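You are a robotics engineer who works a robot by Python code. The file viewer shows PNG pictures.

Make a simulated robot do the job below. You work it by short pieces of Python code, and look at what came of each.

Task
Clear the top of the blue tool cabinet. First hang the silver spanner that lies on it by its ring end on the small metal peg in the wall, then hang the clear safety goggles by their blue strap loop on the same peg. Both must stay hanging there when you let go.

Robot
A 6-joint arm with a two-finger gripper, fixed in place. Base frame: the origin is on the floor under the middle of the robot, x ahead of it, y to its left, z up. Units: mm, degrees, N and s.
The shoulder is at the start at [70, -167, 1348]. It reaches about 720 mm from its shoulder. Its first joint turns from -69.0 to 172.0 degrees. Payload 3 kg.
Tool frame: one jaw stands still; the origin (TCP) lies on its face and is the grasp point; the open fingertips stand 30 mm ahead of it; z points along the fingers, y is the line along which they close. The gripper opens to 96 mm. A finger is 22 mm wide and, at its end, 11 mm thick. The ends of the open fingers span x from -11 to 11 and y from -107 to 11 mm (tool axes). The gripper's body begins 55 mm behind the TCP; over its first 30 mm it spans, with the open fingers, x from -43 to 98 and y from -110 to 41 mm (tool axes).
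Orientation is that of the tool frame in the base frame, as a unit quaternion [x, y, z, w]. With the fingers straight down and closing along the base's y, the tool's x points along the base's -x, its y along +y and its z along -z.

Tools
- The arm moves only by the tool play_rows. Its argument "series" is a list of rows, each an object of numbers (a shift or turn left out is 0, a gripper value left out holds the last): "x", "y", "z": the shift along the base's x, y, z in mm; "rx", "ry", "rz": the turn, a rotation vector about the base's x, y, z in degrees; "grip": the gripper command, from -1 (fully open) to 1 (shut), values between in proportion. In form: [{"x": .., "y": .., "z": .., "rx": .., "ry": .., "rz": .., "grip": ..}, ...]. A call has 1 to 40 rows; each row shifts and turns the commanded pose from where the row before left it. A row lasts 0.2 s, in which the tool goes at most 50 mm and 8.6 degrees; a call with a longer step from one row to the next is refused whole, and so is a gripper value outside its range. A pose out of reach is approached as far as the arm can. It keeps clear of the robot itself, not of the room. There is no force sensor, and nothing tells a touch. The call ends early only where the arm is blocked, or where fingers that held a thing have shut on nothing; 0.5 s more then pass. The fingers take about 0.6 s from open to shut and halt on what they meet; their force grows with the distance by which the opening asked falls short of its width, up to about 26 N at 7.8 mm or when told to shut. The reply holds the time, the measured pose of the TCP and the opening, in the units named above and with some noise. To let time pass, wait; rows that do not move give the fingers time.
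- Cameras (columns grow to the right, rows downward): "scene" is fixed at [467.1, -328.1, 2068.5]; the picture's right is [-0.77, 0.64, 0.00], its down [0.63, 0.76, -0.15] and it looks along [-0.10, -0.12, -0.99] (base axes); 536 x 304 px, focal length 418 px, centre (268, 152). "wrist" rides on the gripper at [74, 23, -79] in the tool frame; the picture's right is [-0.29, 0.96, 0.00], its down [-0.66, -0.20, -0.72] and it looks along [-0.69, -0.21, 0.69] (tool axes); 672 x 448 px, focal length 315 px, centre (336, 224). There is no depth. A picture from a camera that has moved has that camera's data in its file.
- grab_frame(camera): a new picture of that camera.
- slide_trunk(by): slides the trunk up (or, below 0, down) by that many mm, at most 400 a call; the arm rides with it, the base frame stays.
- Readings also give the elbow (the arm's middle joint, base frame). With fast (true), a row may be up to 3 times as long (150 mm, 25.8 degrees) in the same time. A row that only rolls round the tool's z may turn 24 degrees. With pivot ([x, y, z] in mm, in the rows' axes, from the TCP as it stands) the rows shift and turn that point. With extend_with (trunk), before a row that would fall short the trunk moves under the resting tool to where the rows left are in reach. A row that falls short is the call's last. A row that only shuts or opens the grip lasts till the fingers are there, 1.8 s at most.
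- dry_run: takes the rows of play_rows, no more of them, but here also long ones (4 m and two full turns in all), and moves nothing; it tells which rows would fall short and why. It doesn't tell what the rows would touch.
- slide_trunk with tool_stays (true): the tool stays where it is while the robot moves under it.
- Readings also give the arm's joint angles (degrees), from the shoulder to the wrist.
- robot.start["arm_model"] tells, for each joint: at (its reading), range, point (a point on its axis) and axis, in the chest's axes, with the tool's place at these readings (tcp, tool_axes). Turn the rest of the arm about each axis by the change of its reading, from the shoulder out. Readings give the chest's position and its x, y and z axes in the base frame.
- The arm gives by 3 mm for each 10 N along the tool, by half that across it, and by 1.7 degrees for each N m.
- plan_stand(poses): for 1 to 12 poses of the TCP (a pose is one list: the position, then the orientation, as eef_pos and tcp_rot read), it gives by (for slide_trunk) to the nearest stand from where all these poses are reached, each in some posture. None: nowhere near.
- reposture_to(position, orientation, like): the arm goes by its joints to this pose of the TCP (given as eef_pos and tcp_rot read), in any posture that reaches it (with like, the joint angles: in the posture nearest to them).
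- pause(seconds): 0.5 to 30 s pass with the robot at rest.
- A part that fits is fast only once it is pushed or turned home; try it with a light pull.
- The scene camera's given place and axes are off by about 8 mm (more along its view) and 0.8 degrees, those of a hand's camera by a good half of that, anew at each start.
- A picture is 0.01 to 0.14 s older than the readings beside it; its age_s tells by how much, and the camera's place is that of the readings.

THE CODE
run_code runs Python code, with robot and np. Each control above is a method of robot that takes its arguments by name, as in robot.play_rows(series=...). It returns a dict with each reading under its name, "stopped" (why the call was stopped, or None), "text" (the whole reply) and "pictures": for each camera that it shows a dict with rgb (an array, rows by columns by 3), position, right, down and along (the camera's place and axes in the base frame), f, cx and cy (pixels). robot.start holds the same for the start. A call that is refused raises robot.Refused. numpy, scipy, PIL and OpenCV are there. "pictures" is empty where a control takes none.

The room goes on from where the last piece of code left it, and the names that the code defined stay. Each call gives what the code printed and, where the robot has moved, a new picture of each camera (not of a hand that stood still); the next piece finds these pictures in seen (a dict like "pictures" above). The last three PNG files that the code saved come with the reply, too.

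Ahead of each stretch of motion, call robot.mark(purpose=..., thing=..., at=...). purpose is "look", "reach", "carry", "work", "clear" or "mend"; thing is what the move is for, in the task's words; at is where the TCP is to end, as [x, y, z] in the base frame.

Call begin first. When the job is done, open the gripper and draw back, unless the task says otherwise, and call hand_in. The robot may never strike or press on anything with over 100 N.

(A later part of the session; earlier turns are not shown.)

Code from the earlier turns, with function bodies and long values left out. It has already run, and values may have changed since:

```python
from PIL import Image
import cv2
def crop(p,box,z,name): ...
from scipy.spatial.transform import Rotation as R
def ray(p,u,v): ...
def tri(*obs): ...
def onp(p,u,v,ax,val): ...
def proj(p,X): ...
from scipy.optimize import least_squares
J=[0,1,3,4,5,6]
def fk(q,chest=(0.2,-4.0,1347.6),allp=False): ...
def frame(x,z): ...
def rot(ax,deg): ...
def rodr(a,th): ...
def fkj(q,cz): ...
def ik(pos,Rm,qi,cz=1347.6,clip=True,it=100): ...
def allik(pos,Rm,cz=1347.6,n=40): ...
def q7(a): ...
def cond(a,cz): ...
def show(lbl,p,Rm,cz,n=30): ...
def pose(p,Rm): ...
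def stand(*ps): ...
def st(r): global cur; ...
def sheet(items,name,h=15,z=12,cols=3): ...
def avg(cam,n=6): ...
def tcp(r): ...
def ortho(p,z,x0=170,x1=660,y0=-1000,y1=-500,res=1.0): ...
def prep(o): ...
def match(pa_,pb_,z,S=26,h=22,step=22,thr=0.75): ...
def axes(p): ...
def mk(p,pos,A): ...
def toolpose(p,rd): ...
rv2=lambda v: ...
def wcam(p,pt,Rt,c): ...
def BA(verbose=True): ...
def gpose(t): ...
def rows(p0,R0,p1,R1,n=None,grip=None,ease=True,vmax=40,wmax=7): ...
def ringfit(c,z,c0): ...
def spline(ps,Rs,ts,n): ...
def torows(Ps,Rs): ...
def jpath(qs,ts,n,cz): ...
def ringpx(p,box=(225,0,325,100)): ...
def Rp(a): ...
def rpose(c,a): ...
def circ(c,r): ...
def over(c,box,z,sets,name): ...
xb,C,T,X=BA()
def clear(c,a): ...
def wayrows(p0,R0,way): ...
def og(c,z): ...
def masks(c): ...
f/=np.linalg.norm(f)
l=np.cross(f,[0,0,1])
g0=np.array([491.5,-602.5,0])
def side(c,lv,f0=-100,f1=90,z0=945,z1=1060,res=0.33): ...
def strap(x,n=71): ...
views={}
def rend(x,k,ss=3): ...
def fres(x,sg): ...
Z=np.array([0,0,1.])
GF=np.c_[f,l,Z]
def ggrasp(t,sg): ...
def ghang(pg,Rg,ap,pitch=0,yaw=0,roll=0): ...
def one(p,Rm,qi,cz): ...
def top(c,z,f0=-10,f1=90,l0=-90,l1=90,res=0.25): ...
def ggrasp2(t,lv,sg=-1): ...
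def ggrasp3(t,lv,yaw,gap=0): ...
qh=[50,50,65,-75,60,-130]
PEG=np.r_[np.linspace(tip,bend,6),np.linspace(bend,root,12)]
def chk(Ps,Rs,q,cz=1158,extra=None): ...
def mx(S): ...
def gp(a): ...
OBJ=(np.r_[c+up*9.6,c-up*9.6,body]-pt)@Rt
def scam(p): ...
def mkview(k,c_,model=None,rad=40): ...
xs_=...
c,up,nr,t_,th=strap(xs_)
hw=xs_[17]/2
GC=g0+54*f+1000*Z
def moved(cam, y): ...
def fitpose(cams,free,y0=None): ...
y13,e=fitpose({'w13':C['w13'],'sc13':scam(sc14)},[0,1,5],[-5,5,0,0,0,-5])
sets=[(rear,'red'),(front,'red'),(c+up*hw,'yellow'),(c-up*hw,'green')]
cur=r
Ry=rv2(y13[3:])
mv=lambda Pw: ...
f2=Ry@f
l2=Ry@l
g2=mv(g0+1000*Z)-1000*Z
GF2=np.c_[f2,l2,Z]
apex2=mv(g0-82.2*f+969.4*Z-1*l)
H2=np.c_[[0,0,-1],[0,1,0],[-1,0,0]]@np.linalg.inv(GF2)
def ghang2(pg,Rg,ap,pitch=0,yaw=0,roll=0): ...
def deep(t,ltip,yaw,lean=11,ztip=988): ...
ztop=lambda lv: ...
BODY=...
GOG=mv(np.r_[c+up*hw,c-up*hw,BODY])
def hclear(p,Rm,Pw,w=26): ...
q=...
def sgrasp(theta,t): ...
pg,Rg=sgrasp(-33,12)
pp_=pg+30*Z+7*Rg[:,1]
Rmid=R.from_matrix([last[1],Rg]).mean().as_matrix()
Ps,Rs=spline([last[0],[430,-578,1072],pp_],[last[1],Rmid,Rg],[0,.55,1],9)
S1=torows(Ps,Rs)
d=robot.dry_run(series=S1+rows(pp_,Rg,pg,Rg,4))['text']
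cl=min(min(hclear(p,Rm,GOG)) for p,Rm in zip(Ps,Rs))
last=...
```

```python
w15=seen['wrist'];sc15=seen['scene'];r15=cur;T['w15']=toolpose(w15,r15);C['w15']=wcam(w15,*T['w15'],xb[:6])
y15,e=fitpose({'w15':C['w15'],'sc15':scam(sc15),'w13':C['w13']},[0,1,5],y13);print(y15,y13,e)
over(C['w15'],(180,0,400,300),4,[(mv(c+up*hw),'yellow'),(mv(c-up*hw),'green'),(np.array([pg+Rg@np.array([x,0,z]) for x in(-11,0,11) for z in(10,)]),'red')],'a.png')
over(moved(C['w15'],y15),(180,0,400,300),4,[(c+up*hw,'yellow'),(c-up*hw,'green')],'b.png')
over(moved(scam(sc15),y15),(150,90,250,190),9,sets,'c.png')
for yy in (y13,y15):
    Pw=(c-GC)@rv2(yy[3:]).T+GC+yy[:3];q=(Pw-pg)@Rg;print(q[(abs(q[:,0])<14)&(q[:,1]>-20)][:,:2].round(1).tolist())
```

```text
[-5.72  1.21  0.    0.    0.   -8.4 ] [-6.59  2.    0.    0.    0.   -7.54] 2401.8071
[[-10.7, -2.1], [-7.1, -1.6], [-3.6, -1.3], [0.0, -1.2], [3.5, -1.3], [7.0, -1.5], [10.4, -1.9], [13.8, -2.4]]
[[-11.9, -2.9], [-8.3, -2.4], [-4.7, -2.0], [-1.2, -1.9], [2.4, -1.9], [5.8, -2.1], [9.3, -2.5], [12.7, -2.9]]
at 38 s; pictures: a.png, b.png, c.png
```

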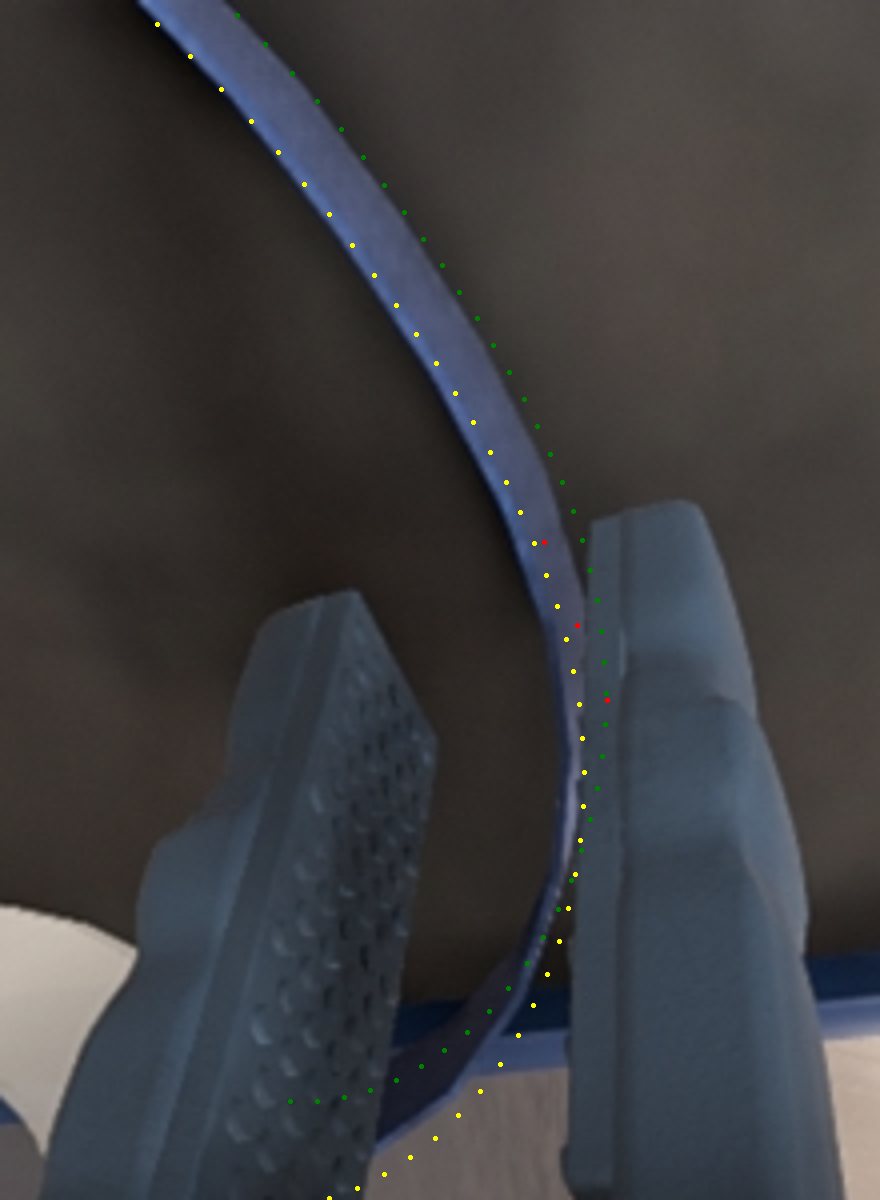

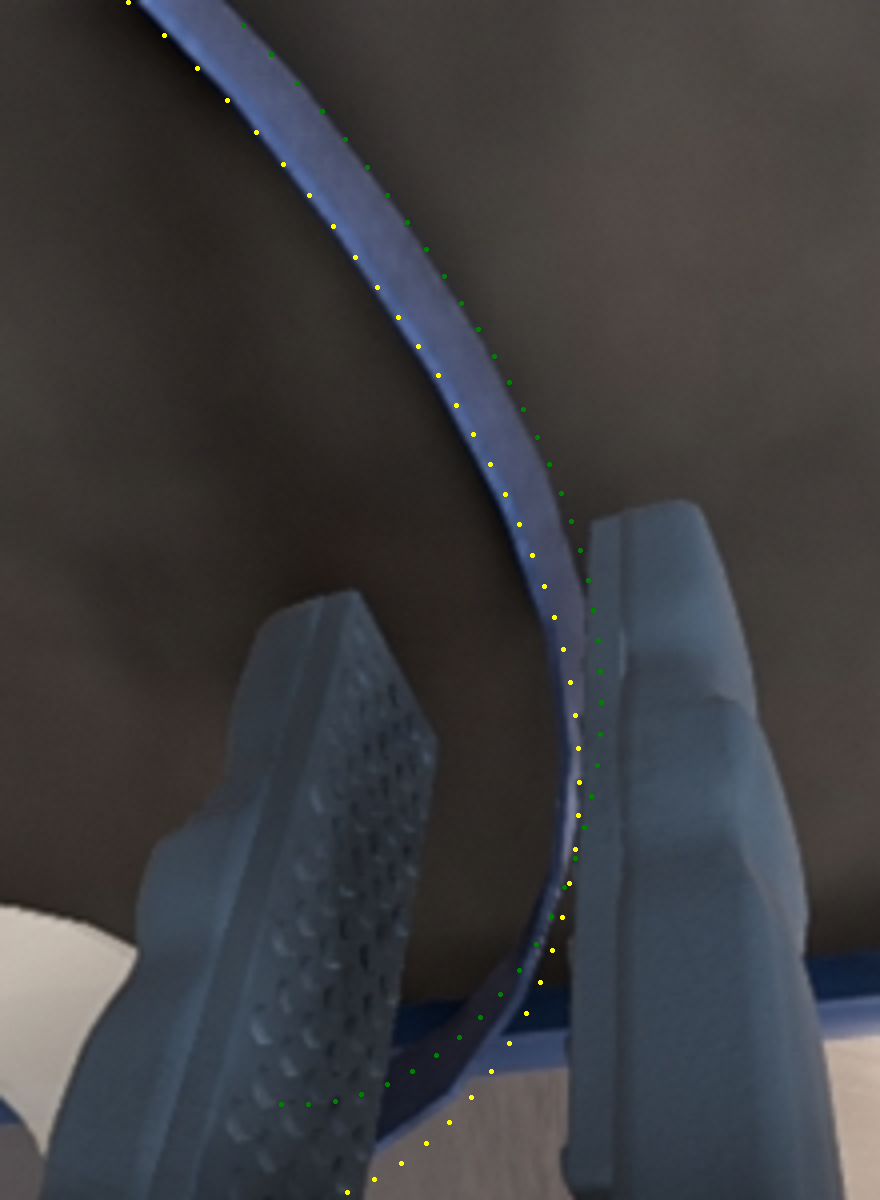

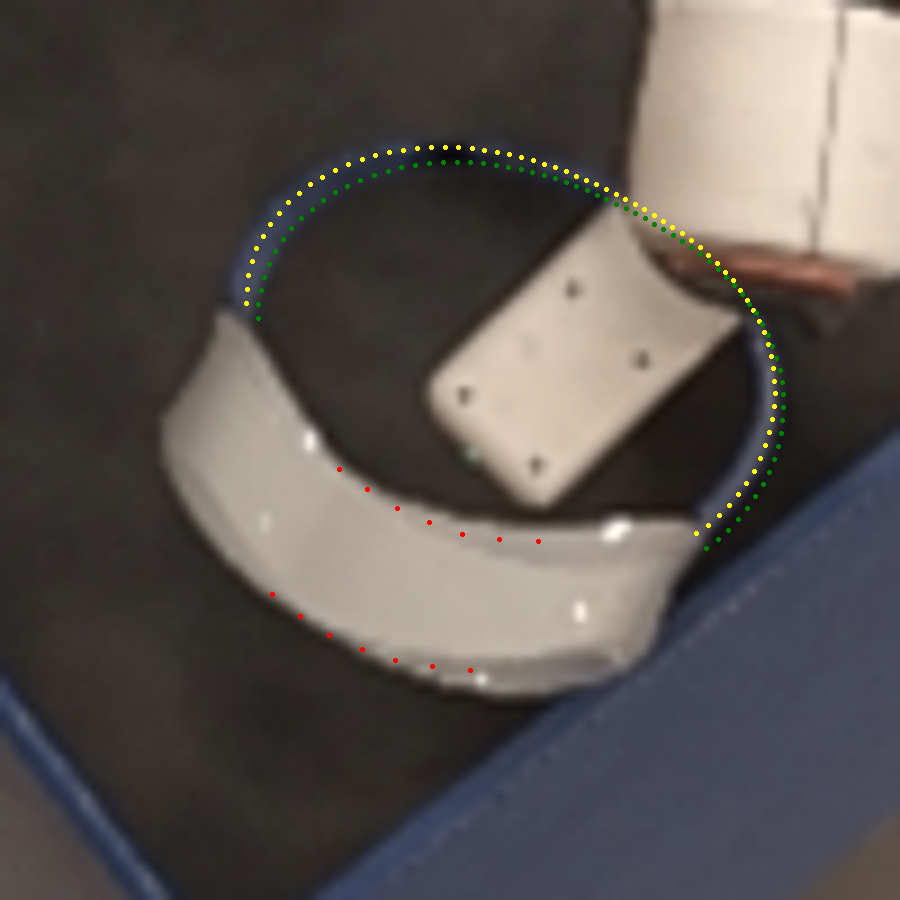

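```python
Ps=np.array([pp_-Z*a-Rg[:,1]*b for a,b in[(0,0),(7,1),(18,2.5),(26.5,5),(29.5,7.3)]]);pg2=Ps[-1]
robot.mark(purpose='mend',thing='clear safety goggles',at=[float(v) for v in pg2])
r=robot.play_rows(series=torows(Ps,[Rg]*5)+[dict(grip=1),dict(grip=1),dict(grip=1)]);st(r);last=(pg2,Rg);print(pg2)
```

```text
{'stopped': None, 't': 40.1, 'eef_pos': [393.1, -587.5, 993.3], 'tcp_rot': [0.738, -0.666, 0.077, 0.071], 'gripper_width': 5.9, 'joint angles': [50.9, 64.8, 0.0, 47.0, -150.4, 103.4, 39.5], 'chest position': [0.7, -3.7, 1157.7]}
[ 393.26 -587.2   993.13]
at 40 s; pictures: scene, wrist
```

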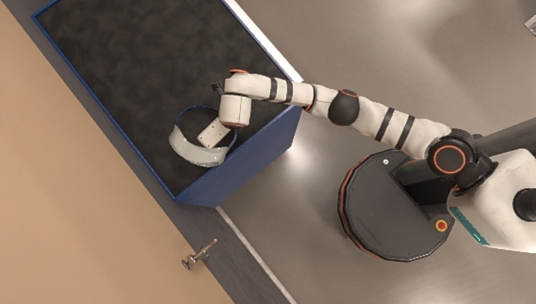

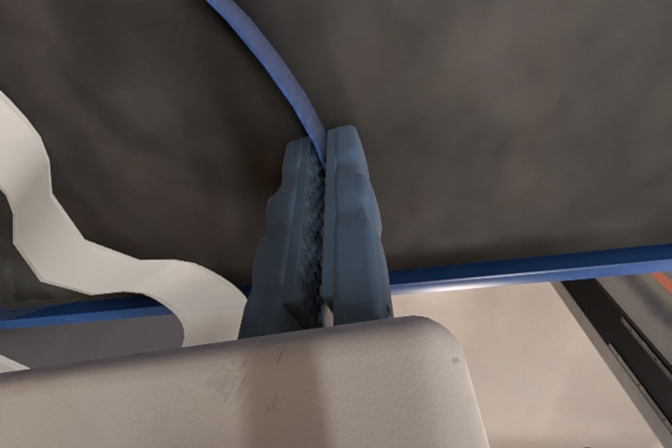

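```python
w16=seen['wrist'];r16=cur;T['w16']=toolpose(w16,r16)
pl=pg2+20*Z
robot.mark(purpose='carry',thing='clear safety goggles',at=[float(v) for v in pl])
r=robot.play_rows(series=rows(pg2,Rg,pl,Rg,4));st(r);last=(pl,Rg)
w17a=robot.grab_frame(camera='wrist')['pictures']['wrist']
```

```text
{'stopped': None, 't': 41.4, 'eef_pos': [393.9, -588.0, 1013.3], 'tcp_rot': [0.738, -0.666, 0.077, 0.071], 'gripper_width': 5.9, 'joint angles': [55.3, 64.4, 0.0, 46.8, -153.8, 106.2, 37.9], 'chest position': [0.8, -3.8, 1157.7]}
at 41 s; pictures: scene, wrist
```

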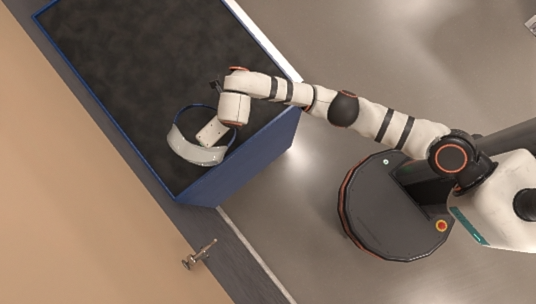

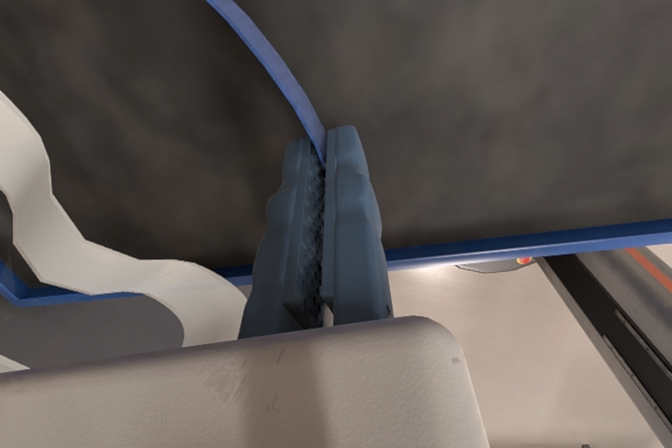

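```python
w17=seen['wrist'];sc17=seen['scene'];r17=cur;T['w17']=toolpose(w17,r17);C['w17']=wcam(w17,*T['w17'],xb[:6])
sheet([(w15,70,240),(w15,110,205),(w15,84,165),(w17,41,282),(w17,85,240),(w17,51,193)],'a.png')
cm=moved(C['w15'],y15);FP=np.array([onp(cm,70,240,2,992),onp(cm,110,205,2,989)]);print((FP-g0)@GF)
def fitpose2(cams,pts,y0):
    y=np.array(y0,float)
    for k,cm in cams.items(): mkview(k,cm)
    def F(y,sg):
        o=[]
        for k,cm in cams.items():
            C[k]=moved(cm,y);o.append(cv2.GaussianBlur((rend(xs_,k)-views[k][0])*views[k][1],(0,0),sg)[::2,::2].ravel()*(3 if k[0]=='s' else .5));C[k]=cm
        for cm,Pw,uv in pts:o.append((proj(moved(cm,y),Pw)-uv).ravel()*.4)
        return np.concatenate(o)
    for sg in (6,6,4,4,2,2,1.5,1.5):
        r0=F(y,sg);Jm=np.array([(F(y+np.eye(6)[i]*.6,sg)-F(y-np.eye(6)[i]*.6,sg))/1.2 for i in range(6)]).T
        y-=np.linalg.solve(Jm.T@Jm+1e-3*np.eye(6),Jm.T@r0)
    for k in cams: views.pop(k)
    return y
y17=fitpose2({'w17':C['w17'],'sc17':scam(sc17)},[(C['w17'],FP,np.array([(41,282),(85,240)]))],y15+[0,0,20,0,0,0]);print(y15,y17)
over(moved(C['w17'],y17),(0,0,400,380),2,sets+[(FP,'blue')],'b.png');over(moved(scam(sc17),y17),(150,90,250,190),8,sets,'c.png')
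```

```text
[[ 61.04  -0.8  992.  ]
 [ 24.6   -0.4  989.  ]]
[-5.72  1.21  0.    0.    0.   -8.4 ] [-6.52  2.3  20.66  4.22  3.61 -5.17]
at 41 s; pictures: a.png, b.png, c.png
```

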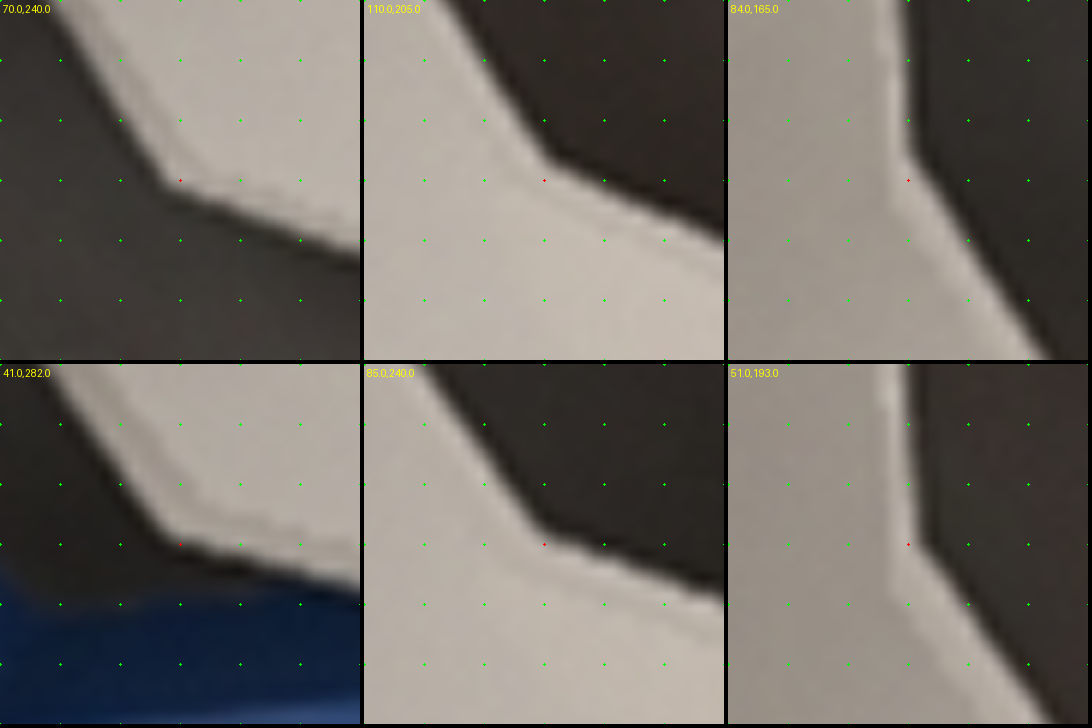

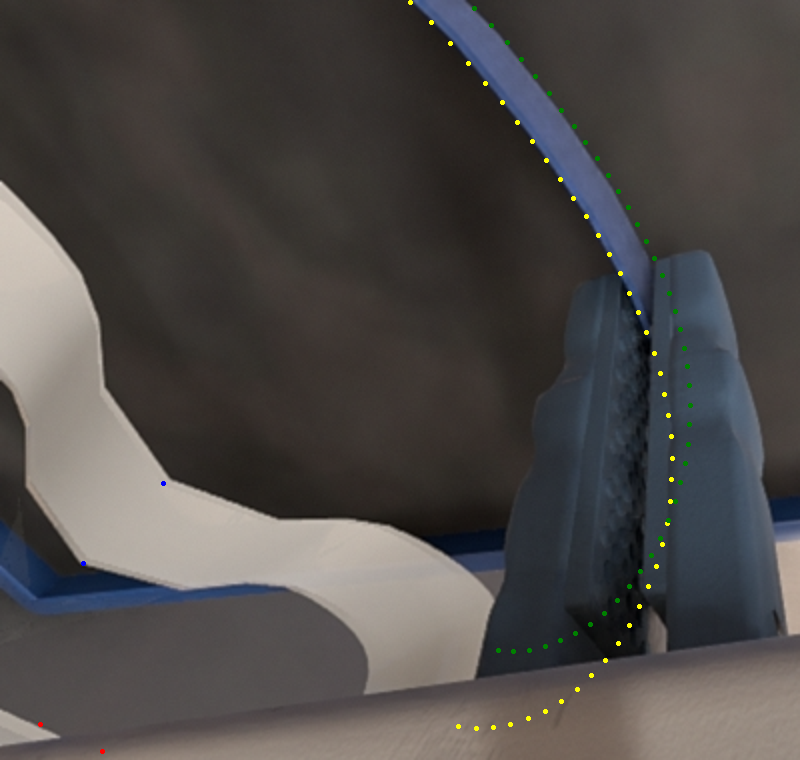

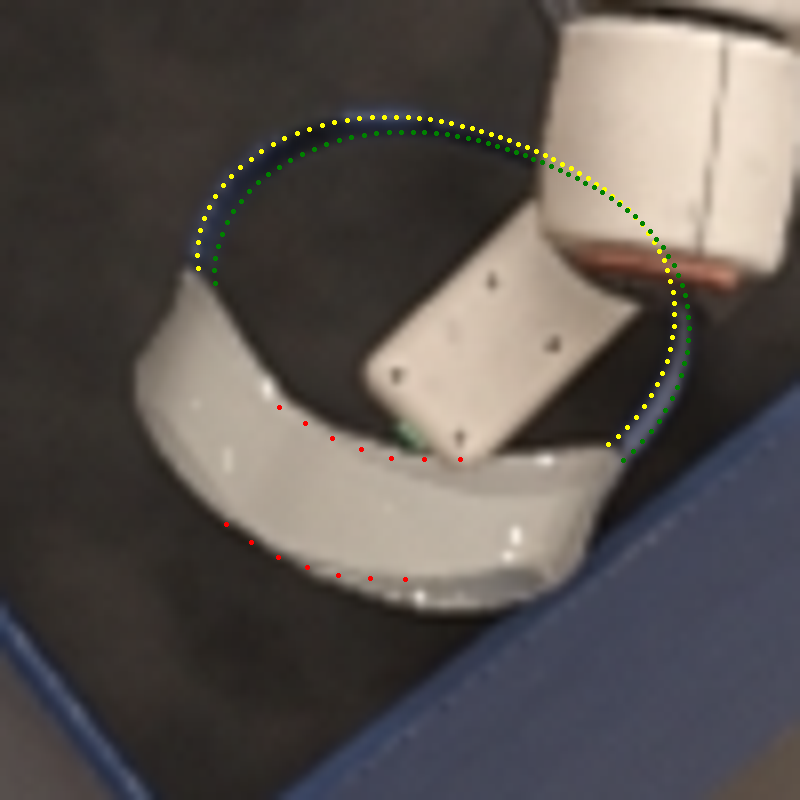

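```python
yh=np.array([-6.2,2,21.5,2,1.5,-5.8]);pt,Rt=T['w17']
def sethand(yh,pt,Rt):
    global OBJ,APX,GT,intool
    Rr=rv2(yh[3:]);intool=lambda Pw:((np.array(Pw)-GC)@Rr.T+GC+yh[:3]-pt)@Rt
    OBJ=intool(np.r_[c+up*hw,c-up*hw,BODY]);APX=intool(g0-81*f+969.4*Z-1*l);GT=Rt.T@Rr@GF
sethand(yh,pt,Rt);print(APX)
def hp(ap,pitch=0,yaw=0,roll=0):
    Rm=rot([0,0,1],yaw)@rot([0,1,0],pitch)@rot([1,0,0],roll)@np.c_[[0,0,-1],[0,1,0],[-1,0,0]]@np.linalg.inv(GT);return np.array(ap,float)-Rm@APX,Rm
qs,_=ik(*last,np.array(cur['joint angles']),1158)
ppre,Rpre=hp([553,-352,1337],14);qe,e=ik(ppre,Rpre,q7([67,58,72,-104,65,-92]),1158);print(qe,e,cond(qe[J],1158))
from scipy.optimize import minimize
ts=[0,.3,.65,1];base=np.array([qs+(qe-qs)*a for a in ts])
def knots(x): K=base.copy();K[1,J]+=x[:6];K[2,J]+=x[6:];return K
OB=OBJ[::3]
def cost(x):
    Q,Ps,Rs=jpath(knots(x),ts,20,1158);o=[x*.12]
    for i,(q,p,Rm) in enumerate(zip(Q,Ps,Rs)):
        E=p+OB@Rm.T;sv=np.linalg.svd(fkj(q,1158)[2])[1][-1]
        o.append([max(0,E[:,0].max()-605),max(0,26-np.linalg.norm(E[:,None]-PEG,axis=2).min())*2,max(0,min(1040,979+(p[2]-1013)*.6)-E[:,2].min()),max(0,36-sv),max(0,q[5]-110),max(0,-160-q[4])])
    return np.concatenate(o)
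o=least_squares(cost,np.zeros(12),diff_step=None,max_nfev=40);print(o.x,o.cost)
Q,Ps,Rs=jpath(knots(o.x),ts,30,1158);chk(Ps[::2],Rs[::2],qs,extra=OBJ);S1=torows(Ps,Rs);print(mx(S1),robot.dry_run(series=S1)['text'])
```

```text
[ 38.6  -10.9   30.27]
[  74.53   54.79    0.     64.94 -107.31   75.96  -93.58] 1.0421492926433309e-05 70
[-2.41  2.03 -2.38 -2.46 -0.11  0.64  3.09  8.3   3.04  3.58  5.45 -1.44] 1.1117552351466142
[ 393. -587. 1013.] [  56.   64.   46. -154.  105.   38.] 0.0 44 peg 286.0 xmax 511.0 zmin 981.0 | obj peg 310.0 spn 226.0 xmax 560.0 zmin 979.0
[ 401. -586. 1015.] [  56.   64.   46. -153.  104.   33.] 0.0 44 peg 277.0 xmax 524.0 zmin 983.0 | obj peg 300.0 spn 214.0 xmax 569.0 zmin 983.0
[ 412. -583. 1018.] [  56.   63.   46. -151.  102.   27.] 0.0 45 peg 267.0 xmax 540.0 zmin 986.0 | obj peg 286.0 spn 197.0 xmax 580.0 zmin 987.0
[ 424. -580. 1024.] [  57.   63.   46. -149.  100.   19.] 0.0 46 peg 256.0 xmax 556.0 zmin 992.0 | obj peg 269.0 spn 176.0 xmax 592.0 zmin 994.0
[ 439. -575. 1036.] [  57.   63.   47. -147.   98.   10.] 0.0 47 peg 240.0 xmax 568.0 zmin 1004.0 | obj peg 246.0 spn 152.0 xmax 602.0 zmin 1008.0
[ 454. -568. 1059.] [  59.   63.   49. -143.   97.   -0.] 0.0 48 peg 209.0 xmax 573.0 zmin 1027.0 | obj peg 213.0 spn 125.0 xmax 606.0 zmin 1031.0
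[ 466. -559. 1097.] [  61.   64.   51. -138.   95.  -11.] 0.0 50 peg 160.0 xmax 565.0 zmin 1065.0 | obj peg 167.0 spn 106.0 xmax 597.0 zmin 1062.0
[ 473. -546. 1145.] [  64.   65.   54. -133.   95.  -23.] 0.0 50 peg 115.0 xmax 542.0 zmin 1113.0 | obj peg 124.0 spn 90.0 xmax 588.0 zmin 1098.0
[ 476. -529. 1194.] [  68.   66.   58. -127.   94.  -34.] 0.0 50 peg 92.0 xmax 508.0 zmin 1156.0 | obj peg 97.0 spn 96.0 xmax 573.0 zmin 1130.0
[ 477. -509. 1237.] [  70.   66.   61. -121.   92.  -46.] 0.0 51 peg 106.0 xmax 509.0 zmin 1190.0 | obj peg 70.0 spn 100.0 xmax 558.0 zmin 1154.0
[ 483. -487. 1270.] [  72.   65.   63. -117.   90.  -57.] 0.0 52 peg 124.0 xmax 516.0 zmin 1213.0 | obj peg 52.0 spn 100.0 xmax 548.0 zmin 1169.0
[ 493. -465. 1292.] [  73.   64.   64. -114.   87.  -67.] 0.0 56 peg 114.0 xmax 526.0 zmin 1219.0 | obj peg 39.0 spn 95.0 xmax 546.0 zmin 1178.0
[ 505. -444. 1308.] [  74.   61.   64. -112.   84.  -75.] 0.0 60 peg 92.0 xmax 538.0 zmin 1221.0 | obj peg 31.0 spn 89.0 xmax 549.0 zmin 1184.0
[ 516. -425. 1320.] [  74.   59.   65. -110.   81.  -83.] 0.0 64 peg 69.0 xmax 548.0 zmin 1223.0 | obj peg 26.0 spn 84.0 xmax 554.0 zmin 1188.0
[ 526. -410. 1330.] [  74.   56.   65. -108.   78.  -89.] 0.0 67 peg 52.0 xmax 559.0 zmin 1226.0 | obj peg 26.0 spn 81.0 xmax 560.0 zmin 1192.0
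[ 533. -398. 1336.] [  75.   55.   65. -107.   76.  -94.] 0.0 70 peg 42.0 xmax 566.0 zmin 1229.0 | obj peg 28.0 spn 79.0 xmax 564.0 zmin 1196.0
(np.float64(26.38877730639816), np.float64(8.283171517915203)) every row is in reach
at 41 s; pictures: scene, wrist
```

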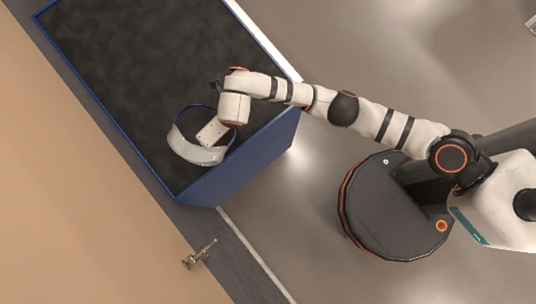

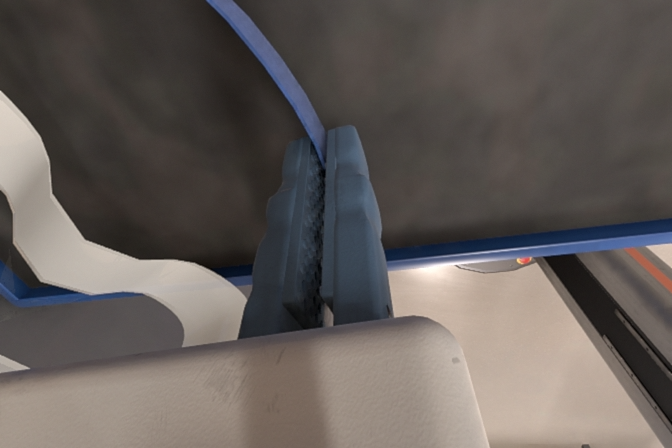

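```python
Q,Ps,Rs=jpath(knots(o.x),ts,32,1158)
k=np.arange(33);Ps=Ps+np.outer(np.where(k<16,np.sin(np.pi*k/16)*22,0),Z)
S1=torows(Ps,Rs);d=robot.dry_run(series=S1)['text'];print(mx(S1),d)
q=qs;mxq=[]
for p,Rm in zip(Ps,Rs): q,e=ik(p,Rm,q,1158);mxq.append((q[4],q[5],e))
print(np.min(mxq,0),np.max(mxq,0))
if d.startswith('every'):
    robot.mark(purpose='carry',thing='clear safety goggles',at=[float(v) for v in ppre])
    r=robot.play_rows(series=S1);st(r);last=(ppre,Rpre);print(ppre)
```

```text
(np.float64(24.46257091410714), np.float64(7.766276275273391)) every row is in reach
[-154.74   75.96    0.  ] [-107.31  105.52    0.03]
{'stopped': None, 't': 48.3, 'eef_pos': [532.6, -397.5, 1335.1], 'tcp_rot': [0.585, 0.489, 0.583, 0.281], 'gripper_width': 5.9, 'joint angles': [74.6, 54.8, 0.0, 65.6, -107.2, 76.2, -93.0], 'chest position': [0.9, -3.2, 1157.7]}
[ 532.6  -397.92 1336.35]
at 48 s; pictures: scene, wrist
```

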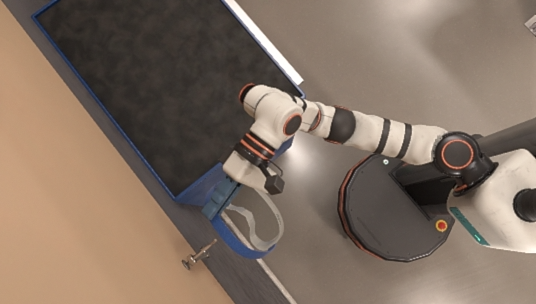

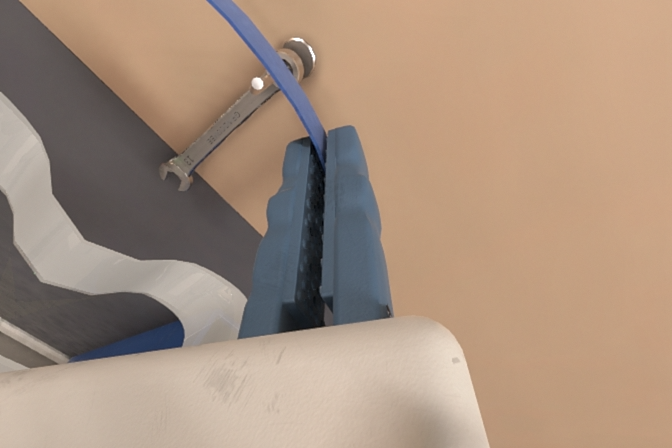

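```python
w18=seen['wrist'];sc18=avg('scene',4);r18=cur;T['w18']=toolpose(w18,r18);C['w18']=wcam(w18,*T['w18'],xb[:6]);pt,Rt=T['w18']
W=lambda Pw:pt+intool(Pw)@Rt.T
ss=[(W(a),b) for a,b in sets]+[(PEG[[0,5,17]],'magenta'),(W(FP),'cyan'),(pt+Rt@APX,'white')]
over(scam(sc18),(175,175,295,280),9,ss,'a.png');over(C['w18'],(140,0,360,210),4,ss,'b.png')
print('spanner jaw',tri((C['w18'],174,179),(scam(sc15),204.5,252)))
for ap,pi in [([575,-350.5,1331],8),([597,-350.5,1322],1),([604,-350.5,1311],-4),([604,-350.5,1304],-6)]:
    p,Rm=hp(ap,pi);chk([p],[Rm],qe,extra=OBJ)
```

```text
spanner jaw (array([ 635.39, -351.89, 1138.02]), [0.7, 0.7])
[ 555. -396. 1328.] [  69.   54.   65. -103.   66.  -98.] 0.0 72 peg 33.0 xmax 588.0 zmin 1214.0 | obj peg 22.0 spn 57.0 xmax 586.0 zmin 1185.0
[ 577. -396. 1317.] [  64.   51.   63.  -96.   55. -107.] 0.0 75 peg 36.0 xmax 609.0 zmin 1194.0 | obj peg 15.0 spn 31.0 xmax 608.0 zmin 1167.0
[ 585. -396. 1304.] [  58.   51.   64.  -89.   47. -114.] 0.0 75 peg 31.0 xmax 620.0 zmin 1175.0 | obj peg 11.0 spn 12.0 xmax 624.0 zmin 1151.0
[ 585. -396. 1296.] [  55.   51.   65.  -84.   43. -117.] 0.0 75 peg 29.0 xmax 623.0 zmin 1165.0 | obj peg 5.0 spn 7.0 xmax 629.0 zmin 1142.0
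at 48 s; pictures: a.png, b.png
```

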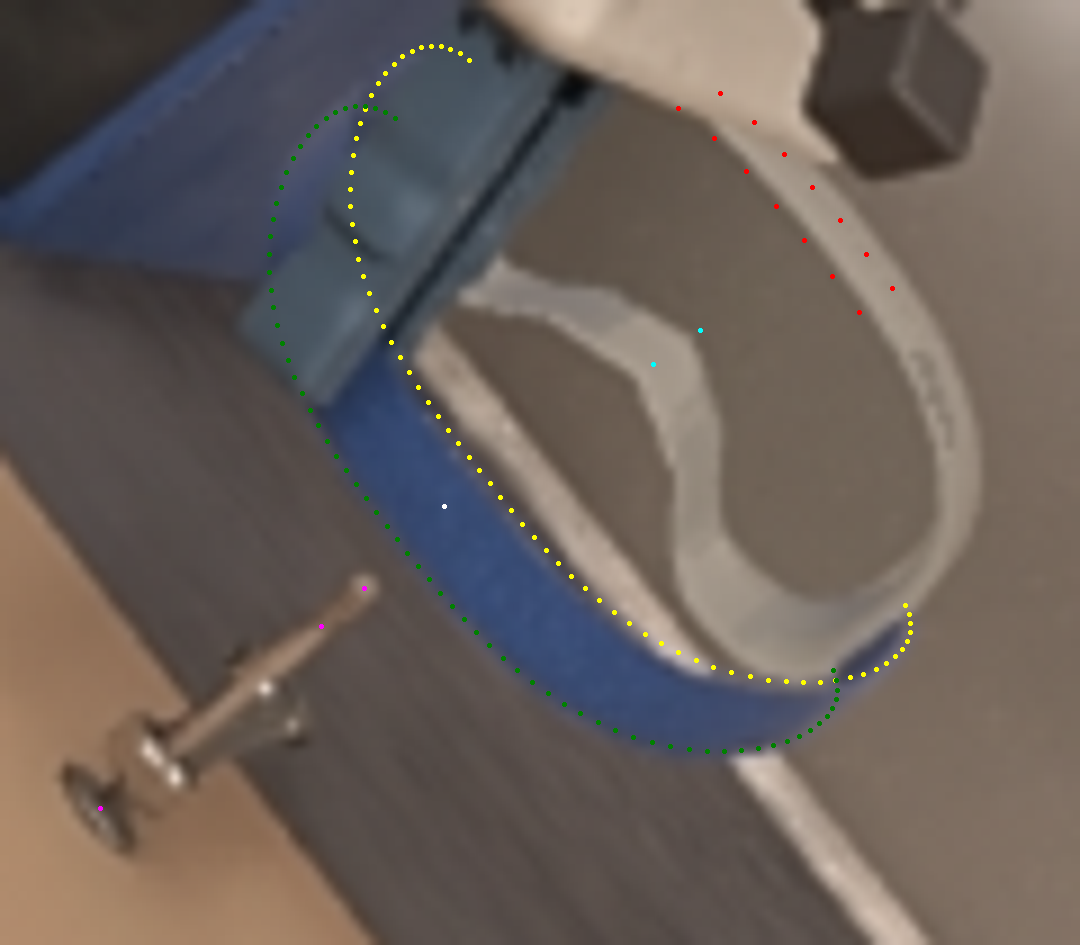

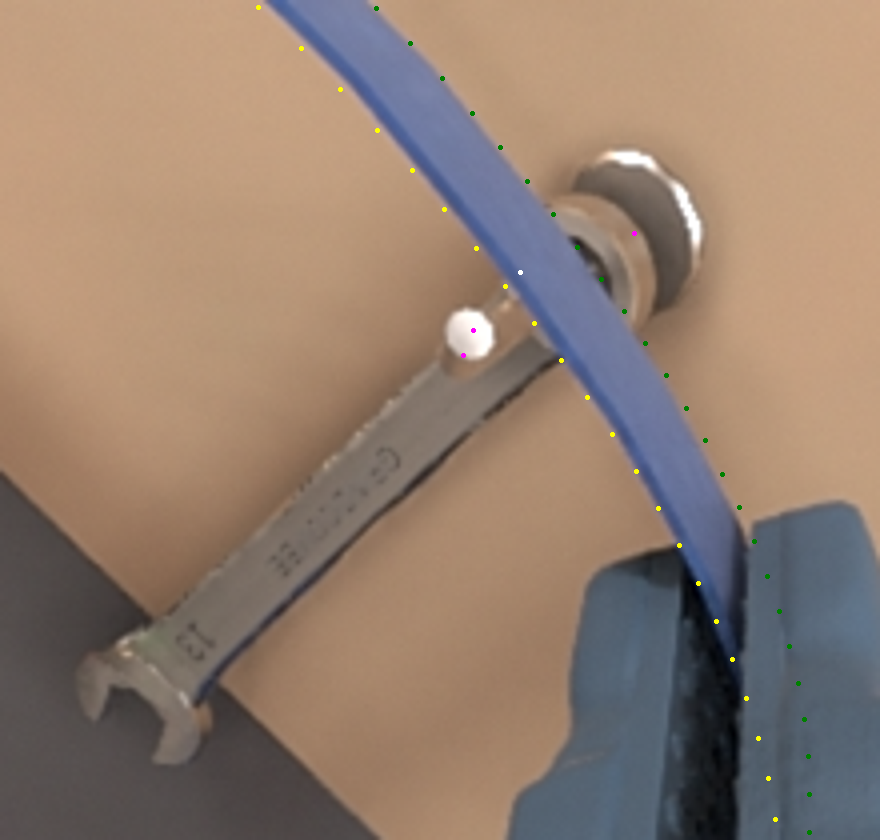

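```python
L=[last]+[hp(*a) for a in[([577,-350.5,1331],7),([599,-350.5,1321],0),([603.5,-350.5,1304.8],-6)]]
Ps,Rs=spline([a[0] for a in L],[a[1] for a in L],[0,.33,.66,1],11);S1=torows(Ps,Rs)
chk(Ps,Rs,qe,extra=OBJ)
d=robot.dry_run(series=S1)['text'];print(mx(S1),d)
if d.startswith('every'):
    robot.mark(purpose='carry',thing='clear safety goggles',at=[float(v) for v in Ps[-1]])
    r=robot.play_rows(series=S1);st(r);last=L[-1];print(last[0])
```

```text
[ 533. -398. 1336.] [  75.   55.   65. -107.   76.  -94.] 0.0 70 peg 42.0 xmax 566.0 zmin 1229.0 | obj peg 28.0 spn 79.0 xmax 564.0 zmin 1196.0
[ 537. -398. 1335.] [  74.   55.   65. -107.   74.  -94.] 0.0 70 peg 40.0 xmax 570.0 zmin 1226.0 | obj peg 26.0 spn 75.0 xmax 568.0 zmin 1195.0
[ 542. -397. 1333.] [  72.   54.   65. -105.   71.  -95.] 0.0 71 peg 37.0 xmax 575.0 zmin 1223.0 | obj peg 23.0 spn 69.0 xmax 574.0 zmin 1193.0
[ 549. -397. 1331.] [  70.   54.   65. -104.   68.  -97.] 0.0 72 peg 35.0 xmax 582.0 zmin 1218.0 | obj peg 22.0 spn 63.0 xmax 580.0 zmin 1189.0
[ 557. -396. 1328.] [  69.   54.   65. -102.   64.  -99.] 0.0 73 peg 31.0 xmax 590.0 zmin 1213.0 | obj peg 23.0 spn 55.0 xmax 588.0 zmin 1184.0
[ 566. -396. 1324.] [  67.   53.   64. -100.   60. -102.] 0.0 74 peg 30.0 xmax 598.0 zmin 1206.0 | obj peg 18.0 spn 47.0 xmax 597.0 zmin 1177.0
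[ 575. -396. 1320.] [  65.   52.   63.  -98.   56. -105.] 0.0 75 peg 34.0 xmax 607.0 zmin 1199.0 | obj peg 16.0 spn 35.0 xmax 605.0 zmin 1171.0
[ 580. -396. 1315.] [  63.   51.   63.  -95.   53. -108.] 0.0 75 peg 35.0 xmax 612.0 zmin 1191.0 | obj peg 15.0 spn 26.0 xmax 610.0 zmin 1164.0
[ 582. -396. 1310.] [  61.   51.   64.  -92.   50. -111.] 0.0 75 peg 33.0 xmax 615.0 zmin 1183.0 | obj peg 13.0 spn 19.0 xmax 617.0 zmin 1158.0
[ 584. -396. 1305.] [  58.   51.   64.  -89.   47. -113.] 0.0 75 peg 31.0 xmax 619.0 zmin 1176.0 | obj peg 10.0 spn 13.0 xmax 623.0 zmin 1152.0
[ 584. -396. 1300.] [  57.   51.   65.  -86.   45. -115.] 0.0 75 peg 30.0 xmax 621.0 zmin 1171.0 | obj peg 8.0 spn 11.0 xmax 626.0 zmin 1146.0
[ 585. -396. 1297.] [  55.   51.   65.  -84.   43. -117.] 0.0 75 peg 29.0 xmax 622.0 zmin 1166.0 | obj peg 6.0 spn 7.0 xmax 629.0 zmin 1143.0
(np.float64(9.883704966510942), np.float64(2.4857480262105778)) every row is in reach
{'stopped': None, 't': 51.5, 'eef_pos': [584.3, -394.6, 1298.3], 'tcp_rot': [0.475, 0.435, 0.674, 0.363], 'gripper_width': 5.9, 'joint angles': [55.2, 51.4, 0.0, 65.9, -84.9, 43.5, -116.1], 'chest position': [1.1, -3.0, 1157.7]}
[ 584.55 -396.42 1297.21]
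at 51 s; pictures: scene, wrist
```

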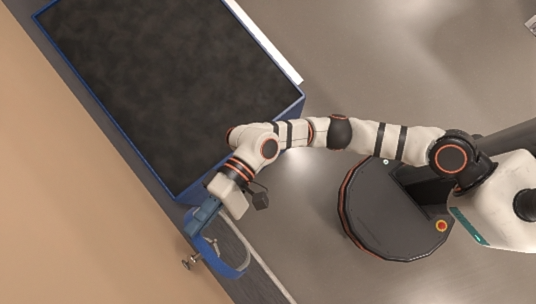

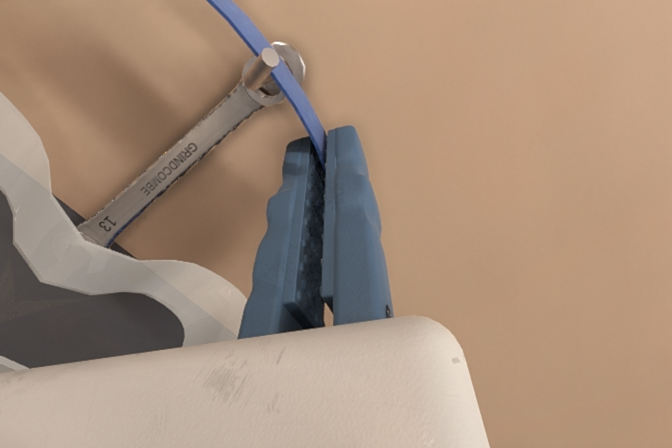

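```python
w19=seen['wrist'];sc19=seen['scene'];r19=cur;T['w19']=toolpose(w19,r19);C['w19']=wcam(w19,*T['w19'],xb[:6]);pt,Rt=T['w19']
ss=[(W(a),b) for a,b in sets]+[(PEG[[0,5,8,17]],'magenta'),(pt+Rt@APX,'white')]
over(scam(sc19),(170,205,270,290),10,ss[-2:],'a.png');over(C['w19'],(220,15,330,125),8,ss,'b.png');print(pt+Rt@APX)
p0,R0=last
p1=p0+R0[:,1]*4-R0[:,2]*2
L=[(p1,R0),(p1+[-30,-6,5],rot([0,1,0],8)@R0),(p1+[-65,-22,18],rot([0,1,0],22)@R0),(p1+[-100,-40,32],rot([0,1,0],36)@R0)]
Ps,Rs=spline([a[0] for a in L],[a[1] for a in L],[0,.33,.66,1],10)
chk(Ps,Rs,np.array(cur['joint angles']))
GW=pt+OBJ@Rt.T-2*Z
print([[float(v) for v in hclear(p,Rm,GW,24)] for p,Rm in zip(Ps,Rs)]);print([[float(v) for v in hclear(p,Rm,PEG,24)] for p,Rm in zip(Ps,Rs)])
for p,Rm in list(zip(Ps,Rs))[:5]:
    q=(GW-p)@Rm;q=q[(abs(q[:,0])<13)&(q[:,1]>-45)&(q[:,2]<32)];print((q[:,1].min().round(1),q[:,1].max().round(1)) if len(q) else None)
S2=rows(p0,R0,p1,R0,1)+torows(Ps,Rs);print(mx(S2),robot.dry_run(series=S2)['text'])
```

```text
[ 602.79 -349.98 1305.2 ]
[ 582. -398. 1301.] [  56.   52.   65.  -84.   44. -117.] 0.0 75 peg 32.0 xmax 620.0 zmin 1170.0
[ 577. -399. 1301.] [  55.   53.   66.  -85.   45. -114.] 0.0 74 peg 32.0 xmax 613.0 zmin 1171.0
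[ 570. -400. 1302.] [  55.   55.   67.  -86.   47. -111.] 0.0 72 peg 34.0 xmax 603.0 zmin 1175.0
[ 560. -402. 1304.] [  55.   57.   69.  -88.   49. -107.] 0.0 68 peg 35.0 xmax 592.0 zmin 1180.0
[ 548. -406. 1307.] [  57.   60.   69.  -90.   55. -102.] 0.0 64 peg 38.0 xmax 580.0 zmin 1188.0
[ 535. -412. 1312.] [ 61.  61.  68. -94.  63. -98.] 0.0 61 peg 47.0 xmax 567.0 zmin 1198.0
[ 521. -419. 1317.] [  68.   60.   65. -100.   73.  -96.] 0.0 60 peg 59.0 xmax 554.0 zmin 1210.0
[ 508. -425. 1322.] [  75.   59.   62. -106.   83.  -95.] 0.0 60 peg 71.0 xmax 541.0 zmin 1222.0
[ 497. -430. 1326.] [  82.   58.   59. -111.   90.  -95.] 0.0 60 peg 83.0 xmax 530.0 zmin 1233.0
[ 488. -435. 1330.] [  87.   57.   56. -116.   96.  -96.] 0.0 60 peg 92.0 xmax 521.0 zmin 1243.0
[ 482. -438. 1333.] [  91.   56.   53. -120.  100.  -97.] 0.0 59 peg 99.0 xmax 514.0 zmin 1249.0
[[0.0, 7.3], [0.0, 15.1], [0.0, 26.2], [0.0, 40.8], [9.0, 60.1], [23.2, 85.0], [38.7, 111.4], [53.8, 134.9], [67.4, 150.8], [78.5, 163.0], [86.1, 171.1]]
[[24.3, 63.3], [24.8, 68.0], [25.8, 75.2], [28.2, 84.8], [34.4, 96.4], [43.5, 110.6], [56.2, 125.7], [69.4, 139.5], [81.6, 151.4], [91.8, 160.9], [98.9, 167.3]]
(np.float64(-8.7), np.float64(-5.4))
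(np.float64(-9.4), np.float64(-6.1))
(np.float64(-9.8), np.float64(-8.6))
(np.float64(-11.6), np.float64(-10.2))
None
(np.float64(16.360051826762888), np.float64(5.7421960110518455)) every row is in reach
at 51 s; pictures: scene, wrist, a.png, b.png
```

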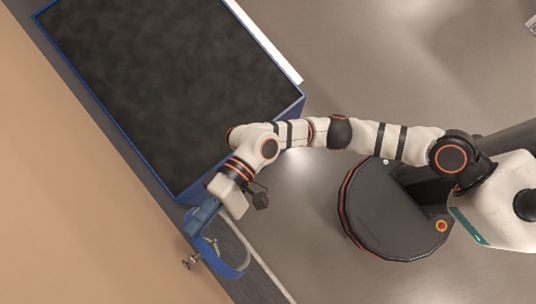

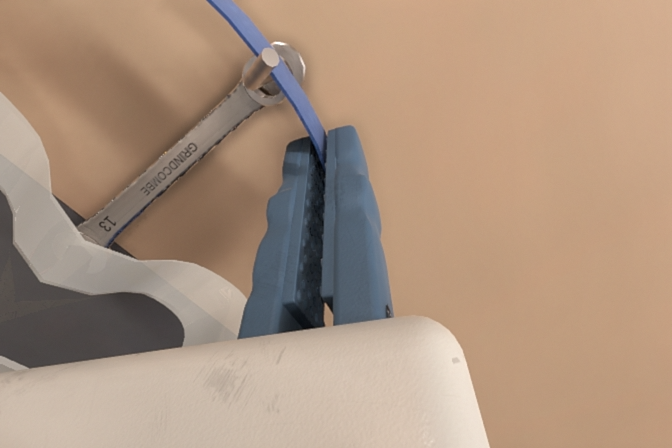

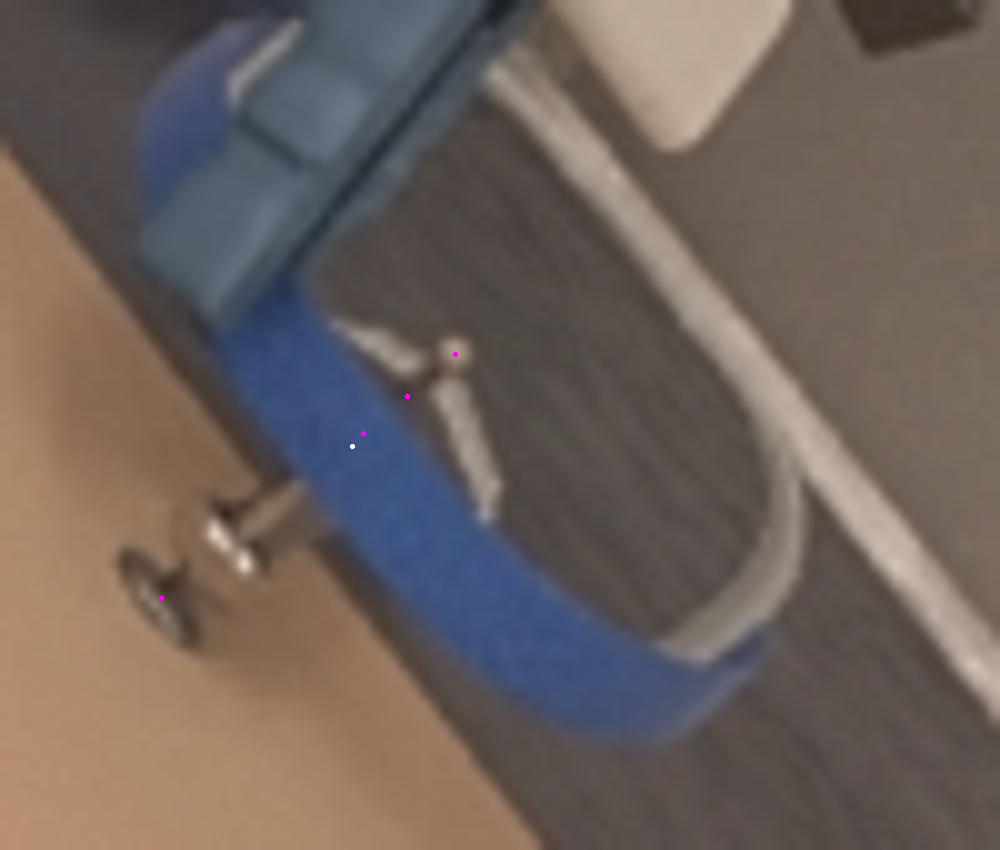

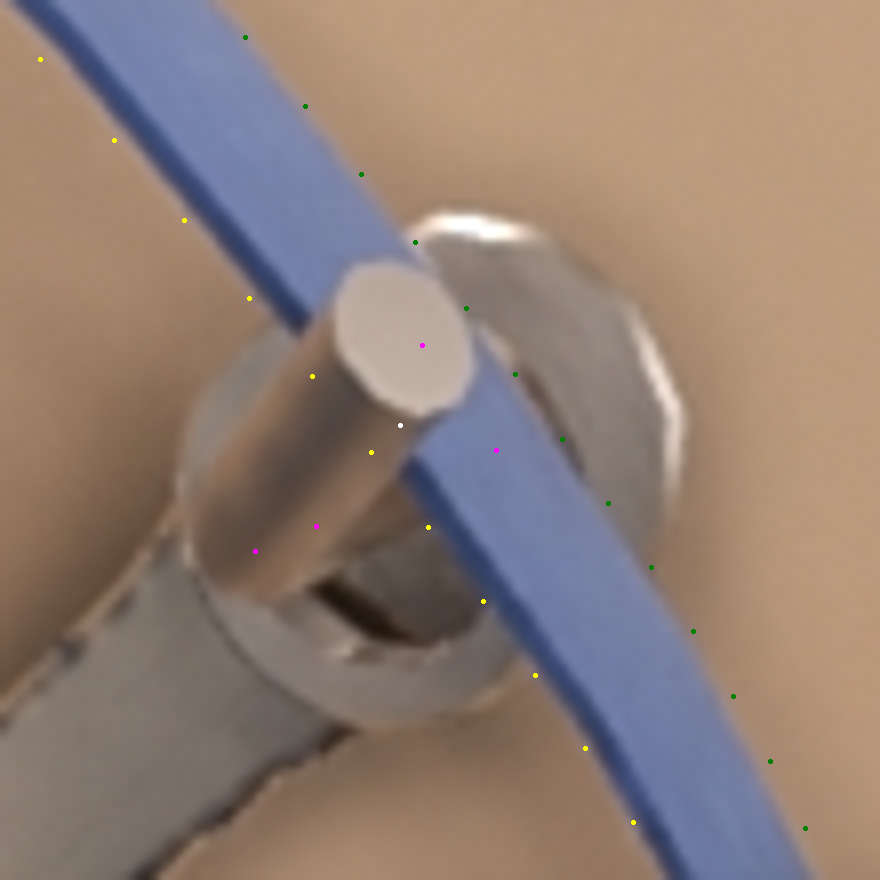

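```python
robot.mark(purpose='carry',thing='clear safety goggles',at=[float(v) for v in p0+[0.5,0,-1.6]])
r=robot.play_rows(series=[dict(x=0.5,z=-1.6)]);st(r)
for a in S2[7:]:a['grip']=-1
robot.mark(purpose='clear',thing='clear safety goggles',at=[float(v) for v in Ps[-1]+[0.5,0,-1.6]])
r=robot.play_rows(series=[dict(grip=0.45)]+S2);st(r)
```

```text
{'stopped': None, 't': 52.0, 'eef_pos': [584.4, -395.7, 1296.1], 'tcp_rot': [0.475, 0.434, 0.673, 0.364], 'gripper_width': 5.9, 'joint angles': [54.9, 51.4, 0.0, 65.9, -84.7, 43.3, -116.4], 'chest position': [1.1, -3.1, 1157.7]}
{'stopped': None, 't': 55.1, 'eef_pos': [481.0, -438.8, 1330.9], 'tcp_rot': [0.658, 0.524, 0.497, 0.214], 'gripper_width': 96.0, 'joint angles': [90.2, 55.9, 0.0, 54.3, -119.2, 99.7, -96.0], 'chest position': [0.6, -3.3, 1157.7]}
at 55 s; pictures: scene, wrist
```

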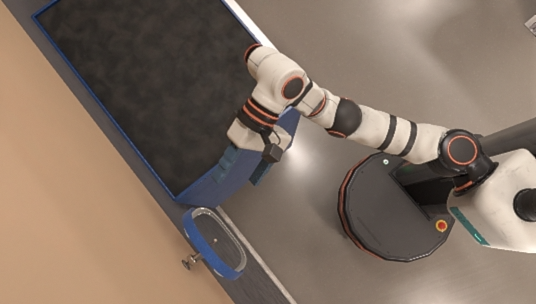

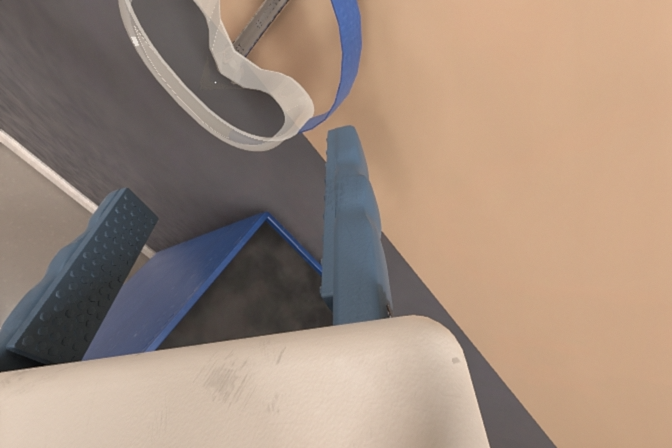

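```python
a0=seen['scene']
r=robot.pause(seconds=4);a1=robot.grab_frame(camera='scene')['pictures']['scene'];b1=robot.grab_frame(camera='wrist')['pictures']['wrist']
r=robot.pause(seconds=0.5);a2=robot.grab_frame(camera='scene')['pictures']['scene'];b2=robot.grab_frame(camera='wrist')['pictures']['wrist']
Image.fromarray(np.hstack([a['rgb'][195:290,170:260] for a in(a0,a1,a2)])).resize((1620,570),Image.BICUBIC).save('a.png')
g=lambda p:p['rgb'][:160,110:370].astype(np.float32).mean(2)
print(cv2.phaseCorrelate(g(b1),g(b2)),(np.abs(g(b1)-g(b2))>30).sum())
```

```text
((0.0037265739303222745, 0.005592858402650336), 0.9803323083453708) 0
at 61 s; pictures: scene, wrist, a.png
```

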